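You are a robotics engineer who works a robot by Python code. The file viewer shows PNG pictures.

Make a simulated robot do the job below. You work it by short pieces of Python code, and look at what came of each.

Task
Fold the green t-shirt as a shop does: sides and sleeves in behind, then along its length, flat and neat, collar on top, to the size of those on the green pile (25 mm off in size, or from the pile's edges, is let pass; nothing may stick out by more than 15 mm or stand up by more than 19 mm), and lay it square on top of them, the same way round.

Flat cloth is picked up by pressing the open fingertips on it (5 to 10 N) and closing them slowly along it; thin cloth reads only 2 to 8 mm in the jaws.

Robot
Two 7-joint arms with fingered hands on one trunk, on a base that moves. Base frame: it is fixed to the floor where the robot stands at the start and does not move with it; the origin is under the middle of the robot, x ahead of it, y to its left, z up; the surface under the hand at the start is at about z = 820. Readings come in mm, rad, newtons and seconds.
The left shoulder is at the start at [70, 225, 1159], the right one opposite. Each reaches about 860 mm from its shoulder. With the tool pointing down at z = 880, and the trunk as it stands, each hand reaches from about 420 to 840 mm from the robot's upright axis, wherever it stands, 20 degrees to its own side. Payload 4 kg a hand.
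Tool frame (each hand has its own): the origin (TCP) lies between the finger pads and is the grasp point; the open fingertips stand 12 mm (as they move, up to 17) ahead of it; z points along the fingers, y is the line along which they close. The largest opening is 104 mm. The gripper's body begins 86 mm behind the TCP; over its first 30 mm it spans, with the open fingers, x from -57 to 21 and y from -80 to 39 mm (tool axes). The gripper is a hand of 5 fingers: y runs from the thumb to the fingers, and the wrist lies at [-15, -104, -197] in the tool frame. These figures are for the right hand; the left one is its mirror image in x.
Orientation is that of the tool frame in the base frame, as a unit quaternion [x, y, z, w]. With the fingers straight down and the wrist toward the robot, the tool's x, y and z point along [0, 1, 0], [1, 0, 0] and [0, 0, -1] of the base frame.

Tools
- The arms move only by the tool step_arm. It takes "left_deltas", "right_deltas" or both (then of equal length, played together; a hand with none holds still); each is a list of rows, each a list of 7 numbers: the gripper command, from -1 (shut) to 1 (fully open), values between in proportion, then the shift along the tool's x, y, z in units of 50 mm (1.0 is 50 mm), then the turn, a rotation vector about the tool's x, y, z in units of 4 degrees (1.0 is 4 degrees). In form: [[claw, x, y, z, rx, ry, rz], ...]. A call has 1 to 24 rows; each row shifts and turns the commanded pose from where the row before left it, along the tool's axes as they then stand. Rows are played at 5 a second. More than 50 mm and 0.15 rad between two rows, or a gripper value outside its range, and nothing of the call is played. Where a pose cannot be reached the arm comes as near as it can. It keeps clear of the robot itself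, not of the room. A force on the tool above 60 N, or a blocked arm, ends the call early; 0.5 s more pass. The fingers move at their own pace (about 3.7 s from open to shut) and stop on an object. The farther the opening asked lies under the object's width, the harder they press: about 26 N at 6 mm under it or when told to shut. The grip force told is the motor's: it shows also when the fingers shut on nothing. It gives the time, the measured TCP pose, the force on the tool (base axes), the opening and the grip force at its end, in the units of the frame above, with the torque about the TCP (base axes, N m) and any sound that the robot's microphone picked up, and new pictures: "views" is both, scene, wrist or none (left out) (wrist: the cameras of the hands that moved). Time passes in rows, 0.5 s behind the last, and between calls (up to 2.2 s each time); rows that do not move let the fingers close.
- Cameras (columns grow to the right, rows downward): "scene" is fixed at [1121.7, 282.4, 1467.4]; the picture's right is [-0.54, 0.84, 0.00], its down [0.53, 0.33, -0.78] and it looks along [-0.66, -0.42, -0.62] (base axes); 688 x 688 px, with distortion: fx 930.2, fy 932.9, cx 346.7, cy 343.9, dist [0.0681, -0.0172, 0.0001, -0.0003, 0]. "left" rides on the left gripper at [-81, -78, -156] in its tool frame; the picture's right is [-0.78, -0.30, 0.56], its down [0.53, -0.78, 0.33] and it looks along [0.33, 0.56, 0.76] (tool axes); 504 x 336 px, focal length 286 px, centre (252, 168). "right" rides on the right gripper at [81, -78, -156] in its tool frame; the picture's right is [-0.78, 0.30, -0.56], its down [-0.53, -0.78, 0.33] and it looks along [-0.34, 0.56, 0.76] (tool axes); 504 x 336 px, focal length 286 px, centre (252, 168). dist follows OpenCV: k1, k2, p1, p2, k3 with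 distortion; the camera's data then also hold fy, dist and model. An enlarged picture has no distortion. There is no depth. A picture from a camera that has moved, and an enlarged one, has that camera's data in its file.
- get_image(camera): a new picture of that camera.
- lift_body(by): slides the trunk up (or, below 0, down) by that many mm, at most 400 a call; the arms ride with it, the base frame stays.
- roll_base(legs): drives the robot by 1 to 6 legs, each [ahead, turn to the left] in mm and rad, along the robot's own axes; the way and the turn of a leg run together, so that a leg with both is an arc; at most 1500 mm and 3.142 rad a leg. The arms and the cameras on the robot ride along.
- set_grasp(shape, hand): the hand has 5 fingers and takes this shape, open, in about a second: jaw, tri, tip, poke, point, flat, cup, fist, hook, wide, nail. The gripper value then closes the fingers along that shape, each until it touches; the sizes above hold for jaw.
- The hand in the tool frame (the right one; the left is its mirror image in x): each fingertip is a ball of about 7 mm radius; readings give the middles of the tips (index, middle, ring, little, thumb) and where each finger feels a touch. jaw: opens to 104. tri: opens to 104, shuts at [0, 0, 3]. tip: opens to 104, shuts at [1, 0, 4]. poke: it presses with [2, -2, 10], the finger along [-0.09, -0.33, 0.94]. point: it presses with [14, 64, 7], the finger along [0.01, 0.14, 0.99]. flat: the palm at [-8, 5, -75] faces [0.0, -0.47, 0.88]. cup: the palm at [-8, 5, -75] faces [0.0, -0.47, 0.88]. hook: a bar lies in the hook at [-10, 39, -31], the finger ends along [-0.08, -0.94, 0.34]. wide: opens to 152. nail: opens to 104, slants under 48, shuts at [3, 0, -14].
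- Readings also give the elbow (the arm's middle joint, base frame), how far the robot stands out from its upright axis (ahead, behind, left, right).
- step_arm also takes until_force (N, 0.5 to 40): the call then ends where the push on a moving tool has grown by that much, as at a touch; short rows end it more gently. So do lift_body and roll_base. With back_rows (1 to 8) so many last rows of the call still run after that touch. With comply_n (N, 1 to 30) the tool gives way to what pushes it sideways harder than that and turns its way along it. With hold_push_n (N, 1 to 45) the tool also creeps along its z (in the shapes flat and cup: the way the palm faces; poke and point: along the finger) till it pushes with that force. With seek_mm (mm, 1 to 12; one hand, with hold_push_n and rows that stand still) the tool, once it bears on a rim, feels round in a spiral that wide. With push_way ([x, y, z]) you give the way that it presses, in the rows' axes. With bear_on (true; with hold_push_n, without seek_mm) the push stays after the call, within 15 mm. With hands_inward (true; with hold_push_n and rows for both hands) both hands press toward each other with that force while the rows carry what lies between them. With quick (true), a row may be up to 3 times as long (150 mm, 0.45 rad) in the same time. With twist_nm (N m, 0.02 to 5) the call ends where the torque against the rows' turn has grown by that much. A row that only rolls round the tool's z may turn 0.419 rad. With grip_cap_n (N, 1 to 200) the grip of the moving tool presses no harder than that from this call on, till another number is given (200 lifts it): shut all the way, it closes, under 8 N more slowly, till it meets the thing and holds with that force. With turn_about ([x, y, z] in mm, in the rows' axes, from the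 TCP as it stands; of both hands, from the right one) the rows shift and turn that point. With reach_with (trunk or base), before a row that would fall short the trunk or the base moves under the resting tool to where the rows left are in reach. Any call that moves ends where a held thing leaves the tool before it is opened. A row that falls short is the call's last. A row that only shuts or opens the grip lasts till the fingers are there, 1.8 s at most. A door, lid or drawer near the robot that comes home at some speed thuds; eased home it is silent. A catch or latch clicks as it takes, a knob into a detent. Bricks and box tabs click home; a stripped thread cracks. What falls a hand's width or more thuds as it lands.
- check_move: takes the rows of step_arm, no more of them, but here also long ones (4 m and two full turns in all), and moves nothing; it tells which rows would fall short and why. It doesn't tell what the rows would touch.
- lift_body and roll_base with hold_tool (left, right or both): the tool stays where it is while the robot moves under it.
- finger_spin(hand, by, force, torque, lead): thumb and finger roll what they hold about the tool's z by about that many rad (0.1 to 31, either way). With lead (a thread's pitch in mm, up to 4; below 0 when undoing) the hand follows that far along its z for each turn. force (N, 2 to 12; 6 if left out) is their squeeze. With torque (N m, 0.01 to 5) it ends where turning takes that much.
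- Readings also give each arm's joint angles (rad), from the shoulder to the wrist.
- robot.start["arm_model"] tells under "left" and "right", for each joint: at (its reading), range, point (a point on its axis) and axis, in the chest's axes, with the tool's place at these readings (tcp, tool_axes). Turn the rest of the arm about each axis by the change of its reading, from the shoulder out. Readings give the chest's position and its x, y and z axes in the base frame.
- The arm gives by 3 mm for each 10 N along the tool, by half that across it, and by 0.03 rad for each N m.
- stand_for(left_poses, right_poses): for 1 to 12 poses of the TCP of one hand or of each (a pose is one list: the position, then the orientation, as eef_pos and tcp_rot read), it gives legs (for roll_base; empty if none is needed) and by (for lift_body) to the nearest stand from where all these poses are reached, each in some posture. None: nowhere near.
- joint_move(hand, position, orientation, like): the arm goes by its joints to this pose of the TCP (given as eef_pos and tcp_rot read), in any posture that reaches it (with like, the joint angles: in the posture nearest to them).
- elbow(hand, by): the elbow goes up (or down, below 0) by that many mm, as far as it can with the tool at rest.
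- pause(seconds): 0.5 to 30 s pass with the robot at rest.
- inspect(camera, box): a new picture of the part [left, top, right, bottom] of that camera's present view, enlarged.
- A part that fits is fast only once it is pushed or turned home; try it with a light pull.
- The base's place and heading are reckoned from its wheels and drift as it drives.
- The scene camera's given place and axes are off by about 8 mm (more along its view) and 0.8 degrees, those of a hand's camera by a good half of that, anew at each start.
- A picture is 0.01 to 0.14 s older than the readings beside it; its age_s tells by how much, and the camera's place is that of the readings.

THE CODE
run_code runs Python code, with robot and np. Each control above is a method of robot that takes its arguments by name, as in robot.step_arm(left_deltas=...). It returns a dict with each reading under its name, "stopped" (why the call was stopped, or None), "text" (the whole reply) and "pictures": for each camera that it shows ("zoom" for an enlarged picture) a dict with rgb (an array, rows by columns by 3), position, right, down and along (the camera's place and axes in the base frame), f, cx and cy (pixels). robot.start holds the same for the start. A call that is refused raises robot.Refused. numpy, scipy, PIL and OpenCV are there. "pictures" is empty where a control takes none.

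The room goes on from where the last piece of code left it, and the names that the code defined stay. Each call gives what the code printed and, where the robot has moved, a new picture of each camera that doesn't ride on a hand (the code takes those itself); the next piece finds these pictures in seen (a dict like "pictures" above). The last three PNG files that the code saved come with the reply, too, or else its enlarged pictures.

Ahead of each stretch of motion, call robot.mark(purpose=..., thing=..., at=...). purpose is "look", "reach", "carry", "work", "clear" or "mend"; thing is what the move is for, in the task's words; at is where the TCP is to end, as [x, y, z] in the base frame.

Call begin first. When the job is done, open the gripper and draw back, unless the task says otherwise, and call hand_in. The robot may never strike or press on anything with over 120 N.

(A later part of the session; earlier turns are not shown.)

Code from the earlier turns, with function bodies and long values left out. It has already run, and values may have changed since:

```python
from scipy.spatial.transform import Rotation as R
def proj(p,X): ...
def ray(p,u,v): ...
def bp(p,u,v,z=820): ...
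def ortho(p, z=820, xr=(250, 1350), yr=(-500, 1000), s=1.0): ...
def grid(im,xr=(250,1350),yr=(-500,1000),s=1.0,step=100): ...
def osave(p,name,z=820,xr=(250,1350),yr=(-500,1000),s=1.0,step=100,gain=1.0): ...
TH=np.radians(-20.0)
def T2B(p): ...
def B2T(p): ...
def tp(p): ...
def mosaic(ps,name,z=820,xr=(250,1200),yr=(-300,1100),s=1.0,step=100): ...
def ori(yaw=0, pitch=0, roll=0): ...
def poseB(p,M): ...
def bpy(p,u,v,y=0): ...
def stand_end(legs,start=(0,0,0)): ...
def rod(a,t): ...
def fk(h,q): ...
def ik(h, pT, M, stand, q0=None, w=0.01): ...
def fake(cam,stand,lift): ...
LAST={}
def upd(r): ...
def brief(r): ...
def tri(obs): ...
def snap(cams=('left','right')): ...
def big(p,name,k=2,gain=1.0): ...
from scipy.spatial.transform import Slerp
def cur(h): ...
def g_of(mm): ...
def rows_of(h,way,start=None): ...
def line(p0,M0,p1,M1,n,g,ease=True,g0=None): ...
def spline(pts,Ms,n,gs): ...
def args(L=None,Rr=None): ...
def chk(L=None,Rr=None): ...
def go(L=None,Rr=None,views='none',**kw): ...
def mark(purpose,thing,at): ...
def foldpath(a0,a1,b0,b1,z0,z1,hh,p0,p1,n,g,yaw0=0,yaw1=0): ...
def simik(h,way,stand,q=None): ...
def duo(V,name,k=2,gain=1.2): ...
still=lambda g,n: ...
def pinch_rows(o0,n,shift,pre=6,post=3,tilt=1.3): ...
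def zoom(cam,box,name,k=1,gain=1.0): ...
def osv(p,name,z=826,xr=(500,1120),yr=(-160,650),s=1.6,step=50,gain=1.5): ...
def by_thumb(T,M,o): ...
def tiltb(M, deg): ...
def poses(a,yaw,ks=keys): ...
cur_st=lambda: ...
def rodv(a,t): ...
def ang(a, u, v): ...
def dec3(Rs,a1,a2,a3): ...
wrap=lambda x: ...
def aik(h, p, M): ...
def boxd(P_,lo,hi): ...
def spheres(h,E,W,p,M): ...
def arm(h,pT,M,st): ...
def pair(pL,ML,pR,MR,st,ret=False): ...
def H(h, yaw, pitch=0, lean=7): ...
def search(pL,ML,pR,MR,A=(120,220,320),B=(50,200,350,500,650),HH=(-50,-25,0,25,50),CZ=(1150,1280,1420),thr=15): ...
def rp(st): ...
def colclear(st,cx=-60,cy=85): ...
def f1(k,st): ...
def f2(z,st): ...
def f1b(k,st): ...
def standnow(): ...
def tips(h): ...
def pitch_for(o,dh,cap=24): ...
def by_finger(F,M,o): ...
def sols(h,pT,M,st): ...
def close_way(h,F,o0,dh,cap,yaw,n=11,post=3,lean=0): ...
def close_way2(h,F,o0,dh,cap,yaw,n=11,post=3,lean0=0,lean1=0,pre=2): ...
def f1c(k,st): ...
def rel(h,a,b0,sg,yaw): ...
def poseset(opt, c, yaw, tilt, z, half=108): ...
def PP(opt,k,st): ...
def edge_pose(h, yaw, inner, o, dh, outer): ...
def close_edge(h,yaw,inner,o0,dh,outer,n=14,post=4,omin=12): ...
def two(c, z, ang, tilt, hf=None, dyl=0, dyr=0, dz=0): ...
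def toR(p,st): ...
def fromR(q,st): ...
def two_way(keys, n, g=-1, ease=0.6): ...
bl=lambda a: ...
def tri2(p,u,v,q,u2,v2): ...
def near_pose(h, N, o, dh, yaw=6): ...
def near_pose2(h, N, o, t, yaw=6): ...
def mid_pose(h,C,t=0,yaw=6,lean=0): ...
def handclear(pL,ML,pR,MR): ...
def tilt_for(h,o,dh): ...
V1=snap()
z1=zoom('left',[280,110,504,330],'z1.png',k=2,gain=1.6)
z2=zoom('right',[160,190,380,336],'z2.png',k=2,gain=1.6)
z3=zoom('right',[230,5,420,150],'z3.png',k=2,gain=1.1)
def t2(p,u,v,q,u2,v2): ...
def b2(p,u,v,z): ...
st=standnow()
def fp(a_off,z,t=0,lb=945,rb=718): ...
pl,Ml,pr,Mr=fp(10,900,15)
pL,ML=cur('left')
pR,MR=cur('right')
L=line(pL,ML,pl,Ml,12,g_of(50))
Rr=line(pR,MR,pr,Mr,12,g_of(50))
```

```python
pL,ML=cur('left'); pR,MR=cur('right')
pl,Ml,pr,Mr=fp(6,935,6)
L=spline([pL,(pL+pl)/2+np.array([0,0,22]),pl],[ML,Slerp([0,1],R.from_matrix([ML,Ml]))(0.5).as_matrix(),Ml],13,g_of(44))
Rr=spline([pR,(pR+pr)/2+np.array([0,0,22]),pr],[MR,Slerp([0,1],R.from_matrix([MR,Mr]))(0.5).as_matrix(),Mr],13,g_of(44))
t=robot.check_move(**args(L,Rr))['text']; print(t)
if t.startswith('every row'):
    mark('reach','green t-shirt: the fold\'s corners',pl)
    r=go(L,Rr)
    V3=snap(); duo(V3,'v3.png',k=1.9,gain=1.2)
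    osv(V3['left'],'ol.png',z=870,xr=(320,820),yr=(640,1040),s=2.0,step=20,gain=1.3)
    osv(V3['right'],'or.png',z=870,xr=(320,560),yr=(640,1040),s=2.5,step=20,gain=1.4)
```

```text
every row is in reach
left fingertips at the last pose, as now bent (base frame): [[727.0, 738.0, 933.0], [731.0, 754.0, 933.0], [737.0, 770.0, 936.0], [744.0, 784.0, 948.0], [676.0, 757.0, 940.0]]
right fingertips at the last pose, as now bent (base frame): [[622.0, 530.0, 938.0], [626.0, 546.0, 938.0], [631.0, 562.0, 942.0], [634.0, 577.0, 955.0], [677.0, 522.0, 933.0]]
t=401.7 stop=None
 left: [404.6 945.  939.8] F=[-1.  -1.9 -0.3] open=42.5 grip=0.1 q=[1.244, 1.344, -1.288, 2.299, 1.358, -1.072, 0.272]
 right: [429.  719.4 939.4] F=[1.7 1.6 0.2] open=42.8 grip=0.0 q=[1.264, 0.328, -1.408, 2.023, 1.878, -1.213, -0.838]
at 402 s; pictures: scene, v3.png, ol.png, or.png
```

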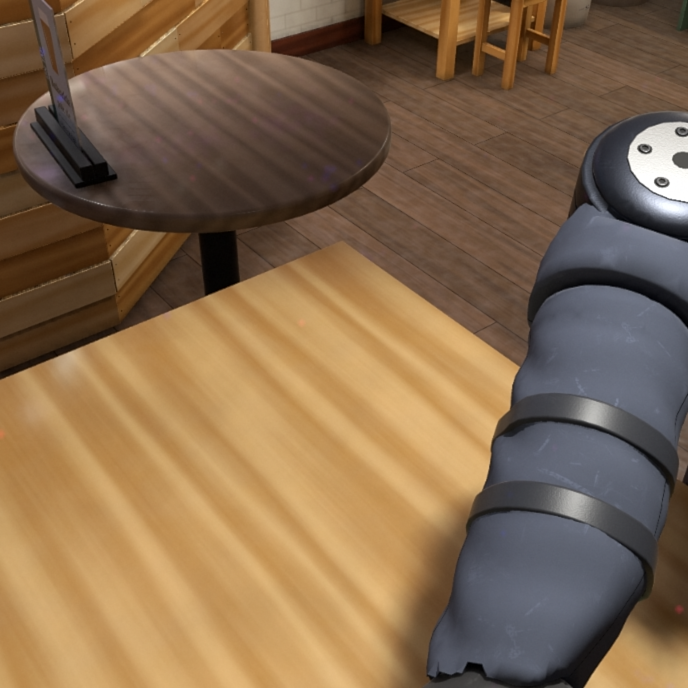

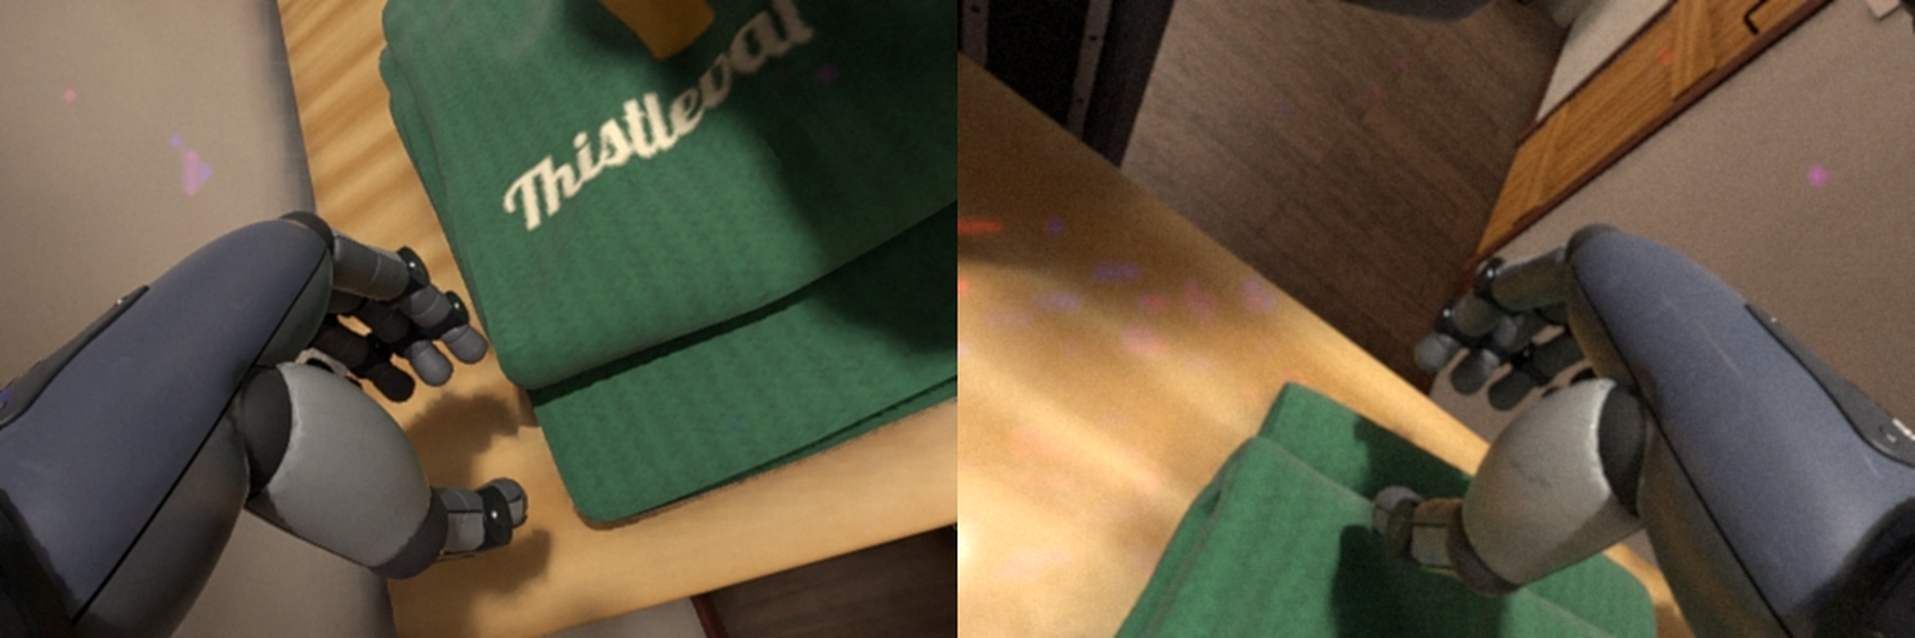

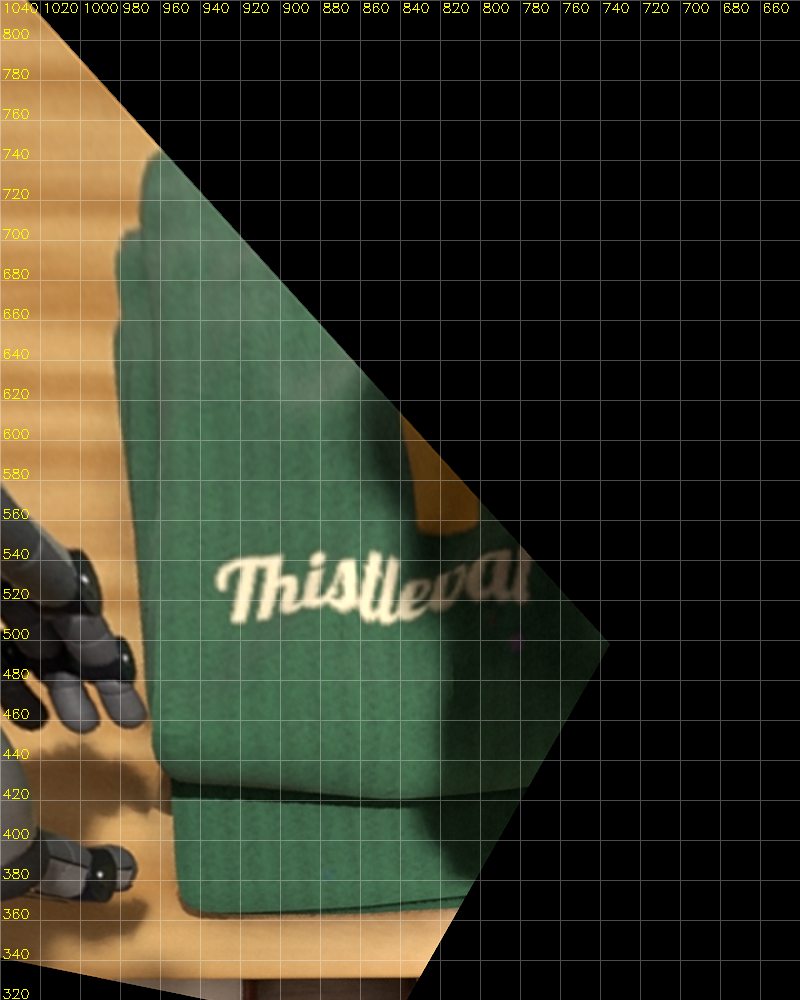

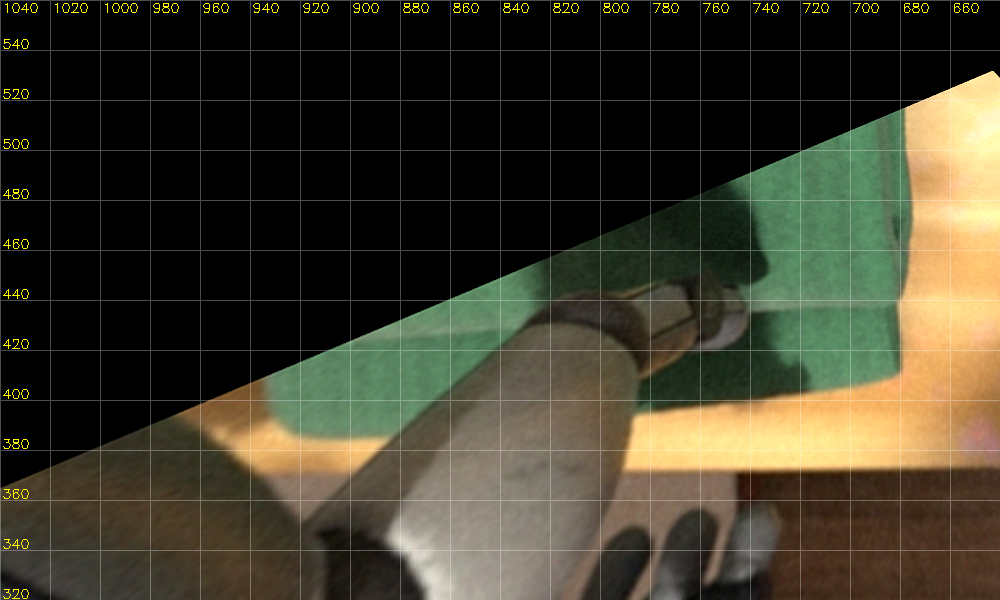

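```python
zl=zoom('left',[235,140,415,290],'zl.png',k=2,gain=1.8)
zr=zoom('right',[90,185,270,330],'zr.png',k=2,gain=1.4)
zl2=zoom('left',[170,0,380,140],'zl2.png',k=2,gain=1.6)
print(B2T(V3['left']['position']),B2T(V3['right']['position']))
print('R corner',tri([(V3['right'],156,230),(z3,279/2,59/2)]))
print('L corner',tri([(V3['left'],272,197),(z3,848/2,585/2)]))
```

```text
[ 353.9   859.15 1104.4 ] [ 531.98  647.92 1085.9 ]
R corner (array([447.4, 678.7, 888.1]), [0.6, 0.6])
L corner (array([431.4, 947.3, 897.7]), [2.0, 2.0])
at 402 s; pictures: zl.png, zr.png, zl2.png
```

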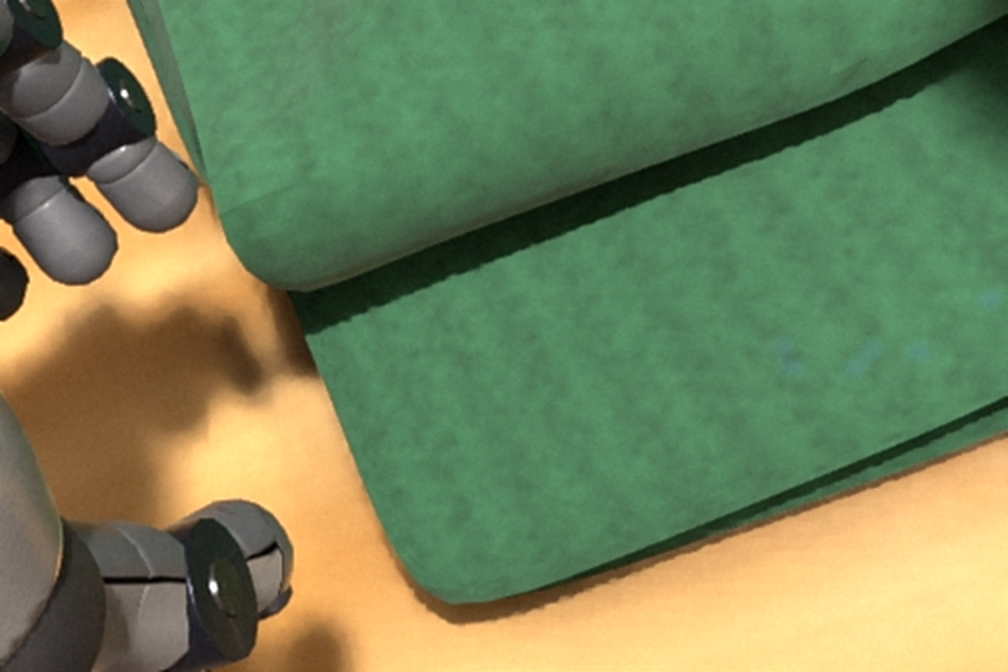

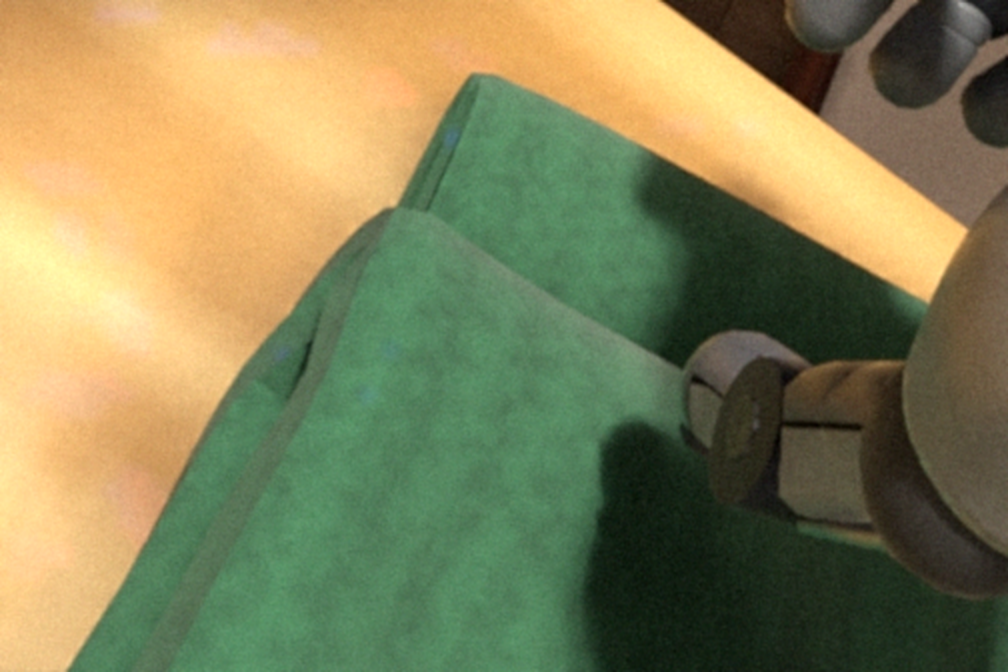

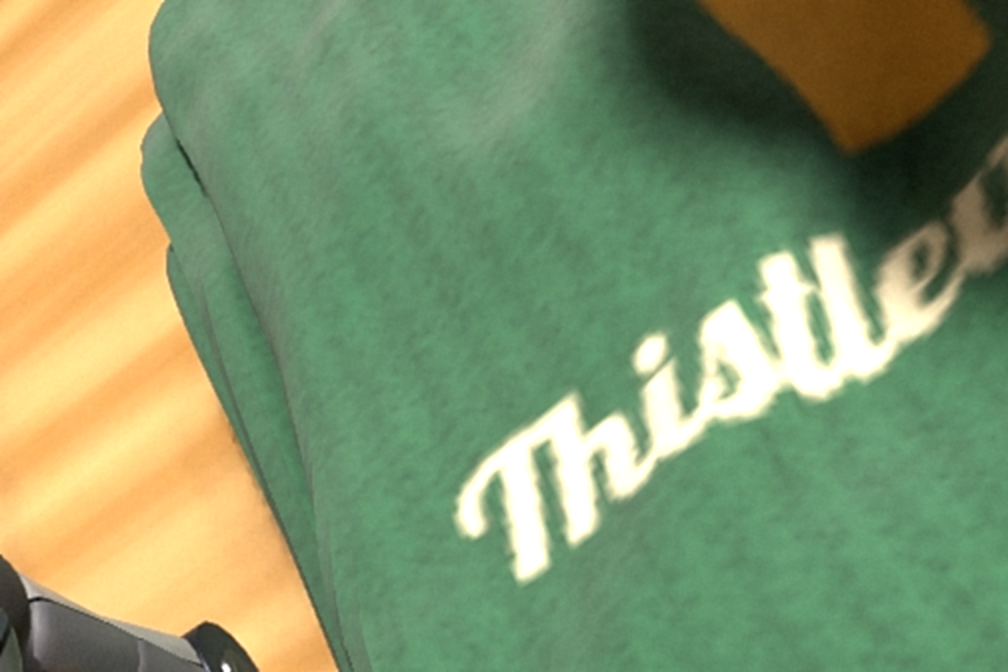

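```python
st=standnow()
def fq(off,z,t):
    CL=np.array([432+off,922+0.02*off,z]); CR=np.array([446+off,712+0.02*off,z])
    pl,Ml=mid_pose('left',CL,t); pr,Mr=mid_pose('right',CR,t)
    return pl,Ml,pr,Mr
for t in (-35,-45,-55):
  for back in (0,60,120,180):
    for dz in (0,):
        s=(st[0]-back*np.cos(np.radians(st[2])),st[1]-back*np.sin(np.radians(st[2])),st[2],st[3]+dz)
        print(t,back,dz,[int(pair(*fq(*x,t),s)) for x in [(-10,910),(0,872),(-35,930),(-55,872),(-75,890)]], [int(pair(*x,s)) for x in [(*mid_pose('left',[690,960,875],0),*mid_pose('right',[720,745,875],0))]])
```

```text
-35 0 0 [59, 66, 41, 27, 13] [81]
-35 60 0 [81, 81, 81, 79, 73] [88]
-35 120 0 [81, 81, 81, 81, 80] [-2]
-35 180 0 [81, 81, 81, 81, 81] [-1]
-45 0 0 [36, 43, 18, 4, -2] [81]
-45 60 0 [81, 44, 76, 44, 50] [88]
-45 120 0 [81, 44, 81, 44, 62] [-2]
-45 180 0 [81, 44, 81, 44, 62] [-1]
-55 0 0 [14, 6, -2, -2, -2] [81]
-55 60 0 [44, 6, 57, 6, -2] [88]
-55 120 0 [44, 6, 64, 6, 24] [-2]
-55 180 0 [44, 6, 64, 6, 24] [-1]
at 402 s; pictures: none, as the robot has not moved
```

```python
mark('reach','green t-shirt: the fold\'s corners',[410,922,906])
r=upd(robot.roll_base(legs=[[-60,0]],hold_tool='both')); brief(r); print(standnow())
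pL,ML=cur('left'); pR,MR=cur('right')
pl,Ml=near_pose2('left',[394,919,886],44,-45); pr,Mr=near_pose2('right',[407,706,886],44,-45)
L=line(pL,ML,pl,Ml,10,g_of(44)); Rr=line(pR,MR,pr,Mr,10,g_of(44))
t=robot.check_move(**args(L,Rr))['text']; print(t)
print(pl,pr)
```

```text
t=403.6 stop=None
 left: [404.3 946.  939.5] F=[-2.  -1.3 -1.2] open=42.5 grip=0.1 q=[1.258, 1.201, -1.272, 2.084, 1.389, -1.103, 0.18]
 right: [429.2 720.3 939.2] F=[0.5 1.5 0.9] open=42.8 grip=0.0 q=[1.281, 0.318, -1.381, 1.824, 1.958, -1.3, -1.012]
(249.3, 440.1, 46.5, 1166.9)
every row is in reach
left fingertips at the last pose, as now bent (base frame): [[724.0, 712.0, 927.0], [728.0, 729.0, 927.0], [730.0, 746.0, 931.0], [727.0, 762.0, 940.0], [685.0, 729.0, 887.0]]
right fingertips at the last pose, as now bent (base frame): [[623.0, 518.0, 886.0], [627.0, 534.0, 886.0], [628.0, 550.0, 888.0], [623.0, 568.0, 896.0], [664.0, 514.0, 928.0]]
[413.06 921.   909.26] [425.21 707.91 909.12]
at 404 s; pictures: scene
```

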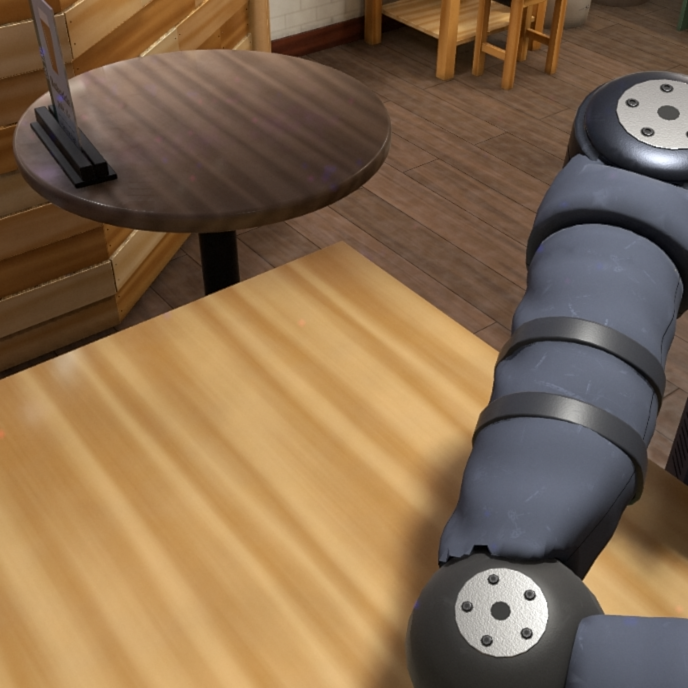

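```python
r=go(L,Rr)
V4=snap(); duo(V4,'v4.png',k=1.9,gain=1.3)
print(B2T(V4['left']['position']),B2T(V4['right']['position']),B2T(LAST['left_elbow']),B2T(LAST['right_elbow']))
print(tips('left')); print(tips('right'))
zl4=zoom('left',[220,150,504,336],'zl.png',k=2,gain=1.8)
zr4=zoom('right',[120,110,340,300],'zr.png',k=2,gain=1.5)
```

```text
t=406.6 stop=None
 left: [412.9 920.9 909.6] F=[-0.1  0.8 -2.2] open=42.6 grip=0.1 q=[-0.309, 1.18, -0.169, 2.175, -0.339, 0.08, 1.3]
 right: [425.8 707.4 909.3] F=[2.8 1.3 0.1] open=42.8 grip=0.0 q=[1.541, -0.101, -1.689, 1.937, 1.449, -1.602, -0.389]
[258.   823.51 966.3 ] [ 380.14  620.97 1074.9 ] [ -96.71  841.68 1037.  ] [ 648.96  608.66 1154.  ]
[[436.9 917.5 927.1]
 [435.  934.6 927.1]
 [430.9 950.4 930.6]
 [422.4 965.5 940.1]
 [394.6 919.4 888.2]]
[[408.3 700.1 886. ]
 [407.1 716.8 885.2]
 [403.  732.1 888.5]
 [391.  747.9 895.5]
 [448.9 710.8 928.6]]
at 407 s; pictures: scene, v4.png, zl.png, zr.png
```

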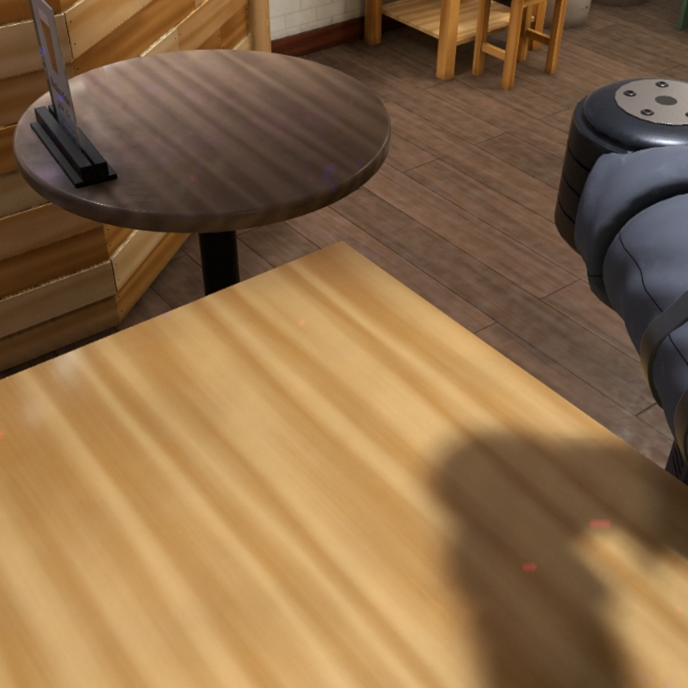

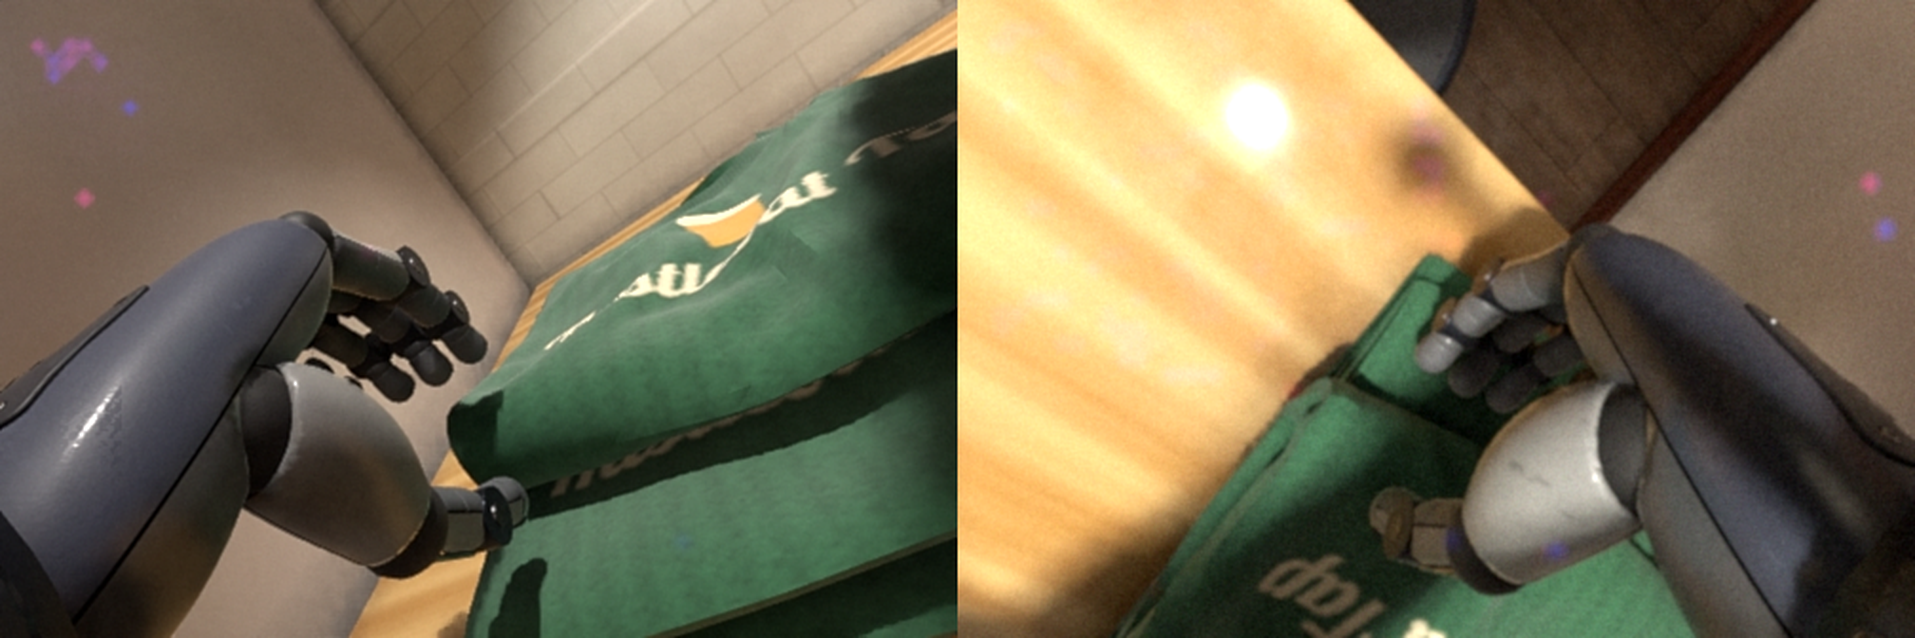

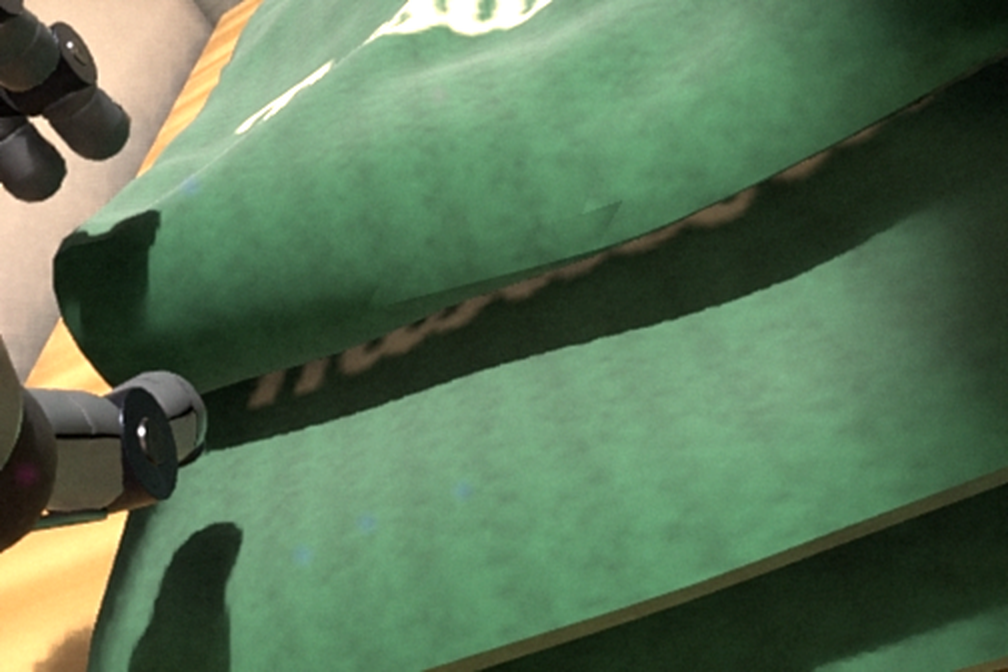

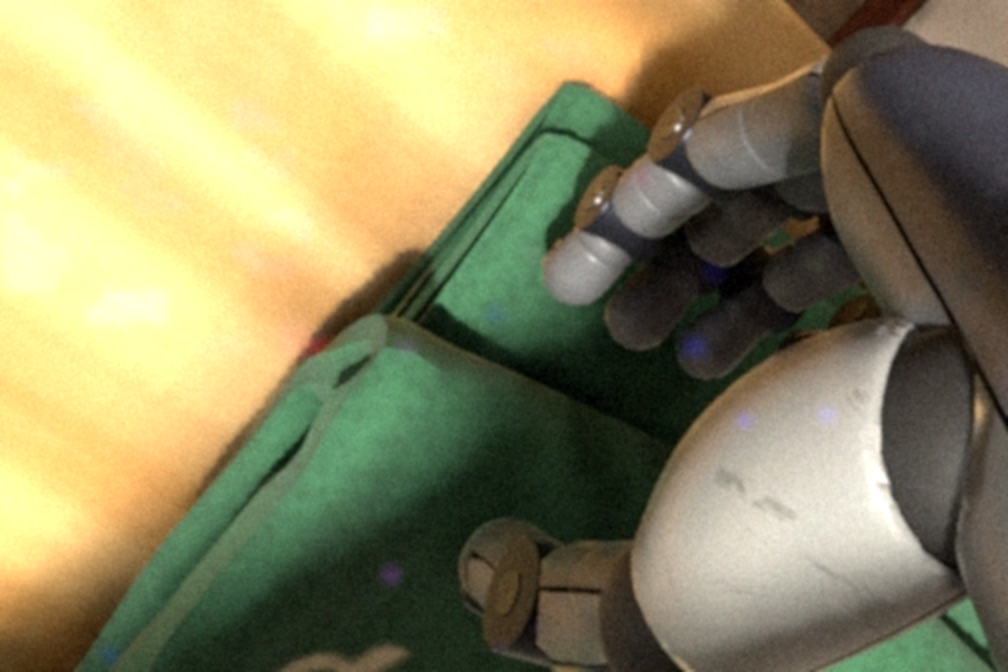

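```python
def onplane(p,u,v,axis,val,k=2):
    d=B2T(ray(p,u/k,v/k)); o=B2T(p['position']); return np.round(o+d*(val-o[axis])/d[axis],1)
for uv in [(130,180),(75,232),(53,275),(65,325),(110,385)]:
    print(uv,[onplane(zl4,*uv,1,b) for b in (948,955)])
print('lower silhouette on a=438/445',[onplane(zl4,*uv,0,440) for uv in [(205,393),(400,325),(600,250),(800,165),(1000,60)]])
print('shadow edge z=852',[onplane(zl4,*uv,2,852) for uv in [(210,450),(500,360),(750,290)]])
print('pile edge z=850',[onplane(zl4,*uv,2,850) for uv in [(430,668),(1000,470)]])
print('R corner', t2(zr4,380,317,zr,400,208), t2(zr4,380,317,z3,279,59))
print('pile R corner',t2(zr4,545,130,zr,480,75))
print('L top corner',t2(zl4,75,232,z3,848,585),t2(zl4,62,245,zl,222,215))
# print letters
print('cup bottom',tri([(V4['left'],718/1.9,247/1.9),(V3['left'],667/1.9,58/1.9)]))
print('T foot',tri([(zl4,238/2,133/2),(zl2,525/2,582/2)]))
print('l foot',tri([(V4['left'],672/1.9,297/1.9),(zl2,830/2,395/2)]))
```

```text
(130, 180) [array([486. , 948. , 903.1]), array([498.8, 955. , 899.6])]
(75, 232) [array([450. , 948. , 909.3]), array([460.7, 955. , 906.1])]
(53, 275) [array([432.7, 948. , 908.6]), array([442.6, 955. , 905.4])]
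(65, 325) [array([424.9, 948. , 900.5]), array([434.2, 955. , 896.8])]
(110, 385) [array([423.8, 948. , 884.5]), array([433.1, 955. , 879.9])]
lower silhouette on a=438/445 [array([440. , 941.4, 864.6]), array([440. , 894.2, 860.1]), array([440. , 853. , 857.3]), array([440. , 817.2, 856.6]), array([440. , 785.4, 859.2])]
shadow edge z=852 [array([438.6, 949. , 852. ]), array([428. , 877.7, 852. ]), array([419.6, 833.9, 852. ])]
pile edge z=850 [array([369.1, 894.9, 850. ]), array([374. , 819.5, 850. ])]
R corner (array([446. , 677.9, 885.2]), [1.5, 1.5]) (array([445.6, 677.7, 886.7]), [1.7, 1.7])
pile R corner (array([399. , 684.6, 850.2]), [0.8, 0.8])
L top corner (array([444.4, 942.4, 908. ]), [3.5, 3.5]) (array([435.6, 944.1, 912.5]), [0.7, 0.7])
cup bottom (array([542.1, 830.8, 883.3]), [1.2, 1.2])
T foot (array([489.7, 916.4, 898.2]), [0.7, 0.7])
l foot (array([497.5, 856.6, 887.3]), [0.7, 0.7])
at 407 s; pictures: none, as the robot has not moved
```

```python
T=-47
kL=[(399,921,884,42),(405,923,878,40),(411,925,871,38),(415,926,865,36),(418,926.5,862.5,35),(421,927,862,31),(424.5,927,862,27),(428,927.5,862,23),(431,928,862,19),(433,928,862,15),(434,928,862.5,13)]
kR=[(412,706.5,883,42),(417,707,877,40),(422,707.5,870,38),(426,708,865,37),(429,708.5,862.5,36),(432,709,862,32),(435,709,862,28),(438,709.5,862,23),(440.5,710,862,19),(442.5,710,862,15),(443.5,710,862.5,13)]
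def mk(h,ks,T):
    out=[]
    for a,b,z,o in ks:
        p,M=near_pose2(h,[a,b,z],o,T); out.append((p,M,g_of(o)))
    return out
L=mk('left',kL,T); Rr=mk('right',kR,T)
for W in (L,Rr):
    p,M,_=W[-1]; W+= [(p,M,g_of(7)),(p,M,-1.0),(p,M,-1.0),(p,M,-1.0)]
print(np.round(L[-1][0],1),np.round(Rr[-1][0],1))
t=robot.check_move(**args(L,Rr))['text']; print(t)
if t.startswith('every row'):
    mark('reach','green t-shirt: the fold\'s corners',L[-1][0])
    r=go(L,Rr)
    V5=snap(); duo(V5,'v5.png',k=1.9,gain=1.4)
    print(tips('left')); print(tips('right'))
    zl5=zoom('left',[190,120,420,320],'zl.png',k=2,gain=1.8)
    zr5=zoom('right',[120,110,340,300],'zr.png',k=2,gain=1.5)
```

```text
[441.7 928.8 875.1] [450.4 710.7 874.9]
every row is in reach
left fingertips at the last pose, as now bent (base frame): [[753.0, 710.0, 894.0], [758.0, 727.0, 894.0], [759.0, 744.0, 897.0], [755.0, 760.0, 906.0], [716.0, 727.0, 852.0]]
right fingertips at the last pose, as now bent (base frame): [[648.0, 512.0, 851.0], [652.0, 529.0, 851.0], [653.0, 545.0, 853.0], [647.0, 563.0, 860.0], [688.0, 510.0, 894.0]]
t=410.1 stop=None
 left: [441.2 928.2 875.8] F=[-3.9  0.4  3.1] open=16.0 grip=12.2 q=[-0.124, 1.031, -0.358, 2.033, -0.401, 0.127, 1.251]
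 right: [446.8 711.  877.4] F=[-1.6  0.6  5.4] open=9.2 grip=12.2 q=[1.353, -0.045, -1.667, 1.923, 1.257, -1.717, -0.469]
[[452.8 922.9 882.8]
 [451.9 939.5 885. ]
 [445.4 956.4 883.2]
 [435.9 969.5 892.6]
 [436.2 927.9 871. ]]
[[443.5 704.9 866.2]
 [441.9 721.  868.8]
 [440.1 736.9 871.2]
 [427.4 751.  878.9]
 [453.8 710.3 883.2]]
at 410 s; pictures: scene, v5.png, zl.png, zr.png
```

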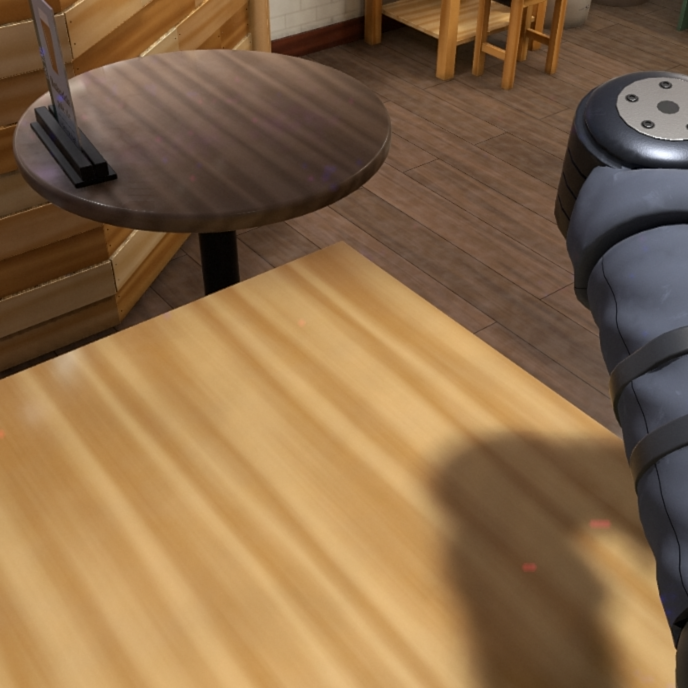

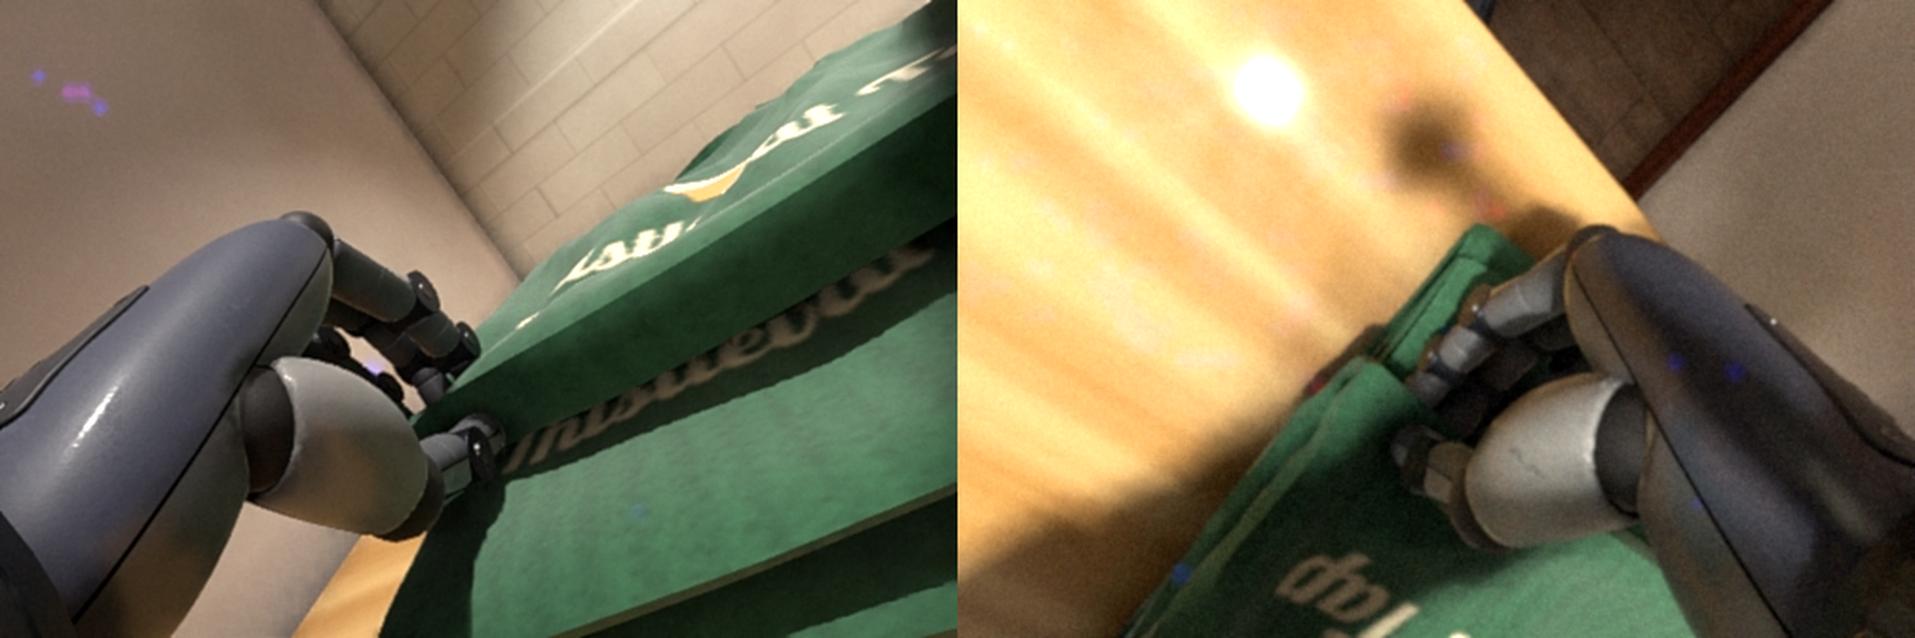

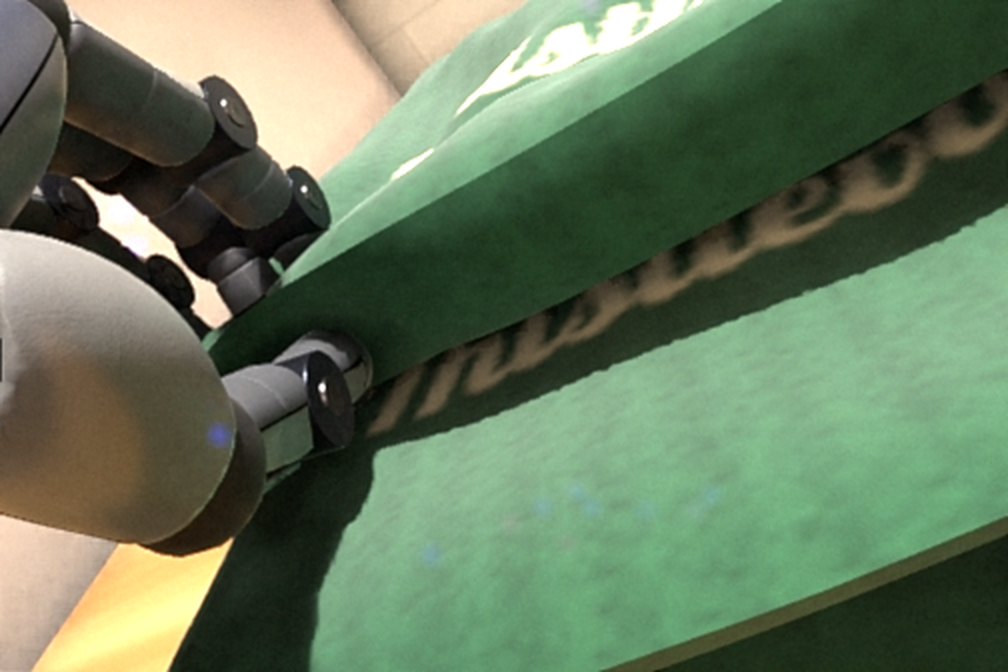

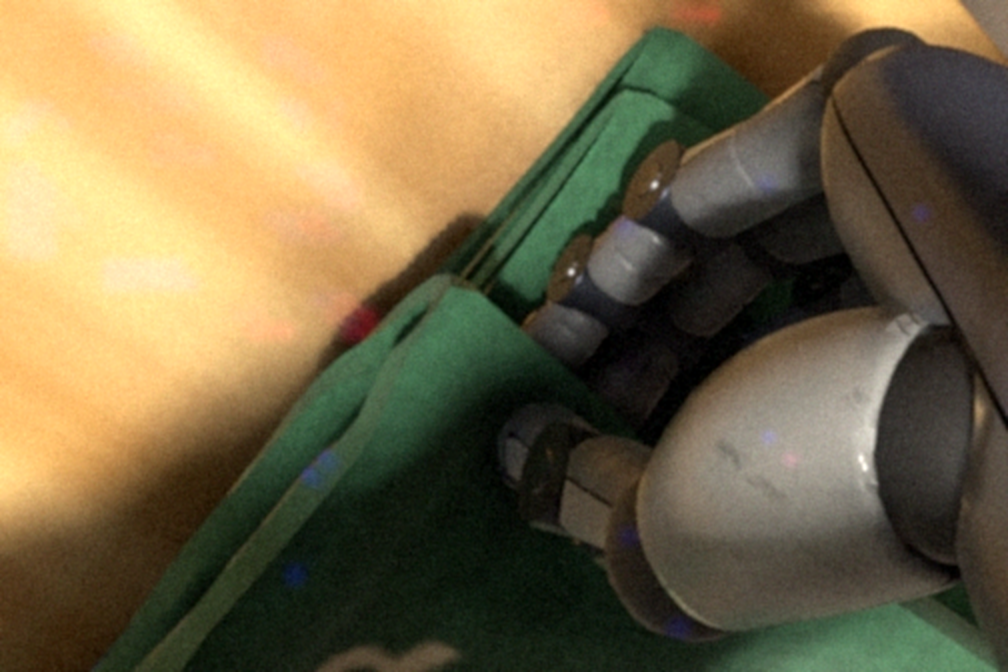

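```python
pL,ML=cur('left'); pR,MR=cur('right')
ML0=L[-1][1]; MR0=Rr[-1][1]
L=spline([pL,[436,930,900],[419,931,926]],[ML,ML0,ML0],8,-1)
Rr=spline([pR,[444,711,901],[429,711.5,926]],[MR,MR0,MR0],8,-1)
t=robot.check_move(**args(L,Rr))['text']; print(t)
if t.startswith('every row'):
    mark('carry','green t-shirt: square onto the green pile',L[-1][0])
    r=go(L,Rr)
    V6=snap(); duo(V6,'v6.png',k=1.9,gain=1.4)
    osv(V5['right'],'o5.png',z=851,xr=(340,600),yr=(620,860),s=3,step=20,gain=1.5)
    osv(V6['right'],'o6.png',z=851,xr=(340,600),yr=(620,860),s=3,step=20,gain=1.5)
```

```text
every row is in reach
left fingertips at the last pose, as now bent (base frame): [[722.0, 723.0, 933.0], [728.0, 740.0, 934.0], [726.0, 757.0, 933.0], [723.0, 773.0, 942.0], [708.0, 732.0, 920.0]]
right fingertips at the last pose, as now bent (base frame): [[643.0, 516.0, 912.0], [648.0, 532.0, 914.0], [652.0, 548.0, 917.0], [645.0, 565.0, 924.0], [655.0, 518.0, 928.0]]
t=412.2 stop=None
 left: [419.7 931.9 925.2] F=[-1.3 -2.7 -0.7] open=11.4 grip=11.5 q=[-0.262, 1.168, -0.168, 2.152, -0.314, 0.108, 1.304]
 right: [431.3 712.  923.6] F=[ 2.8  1.1 -1. ] open=8.7 grip=11.7 q=[1.45, -0.11, -1.593, 1.92, 1.388, -1.773, -0.414]
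at 413 s; pictures: scene, v6.png, o5.png, o6.png
```

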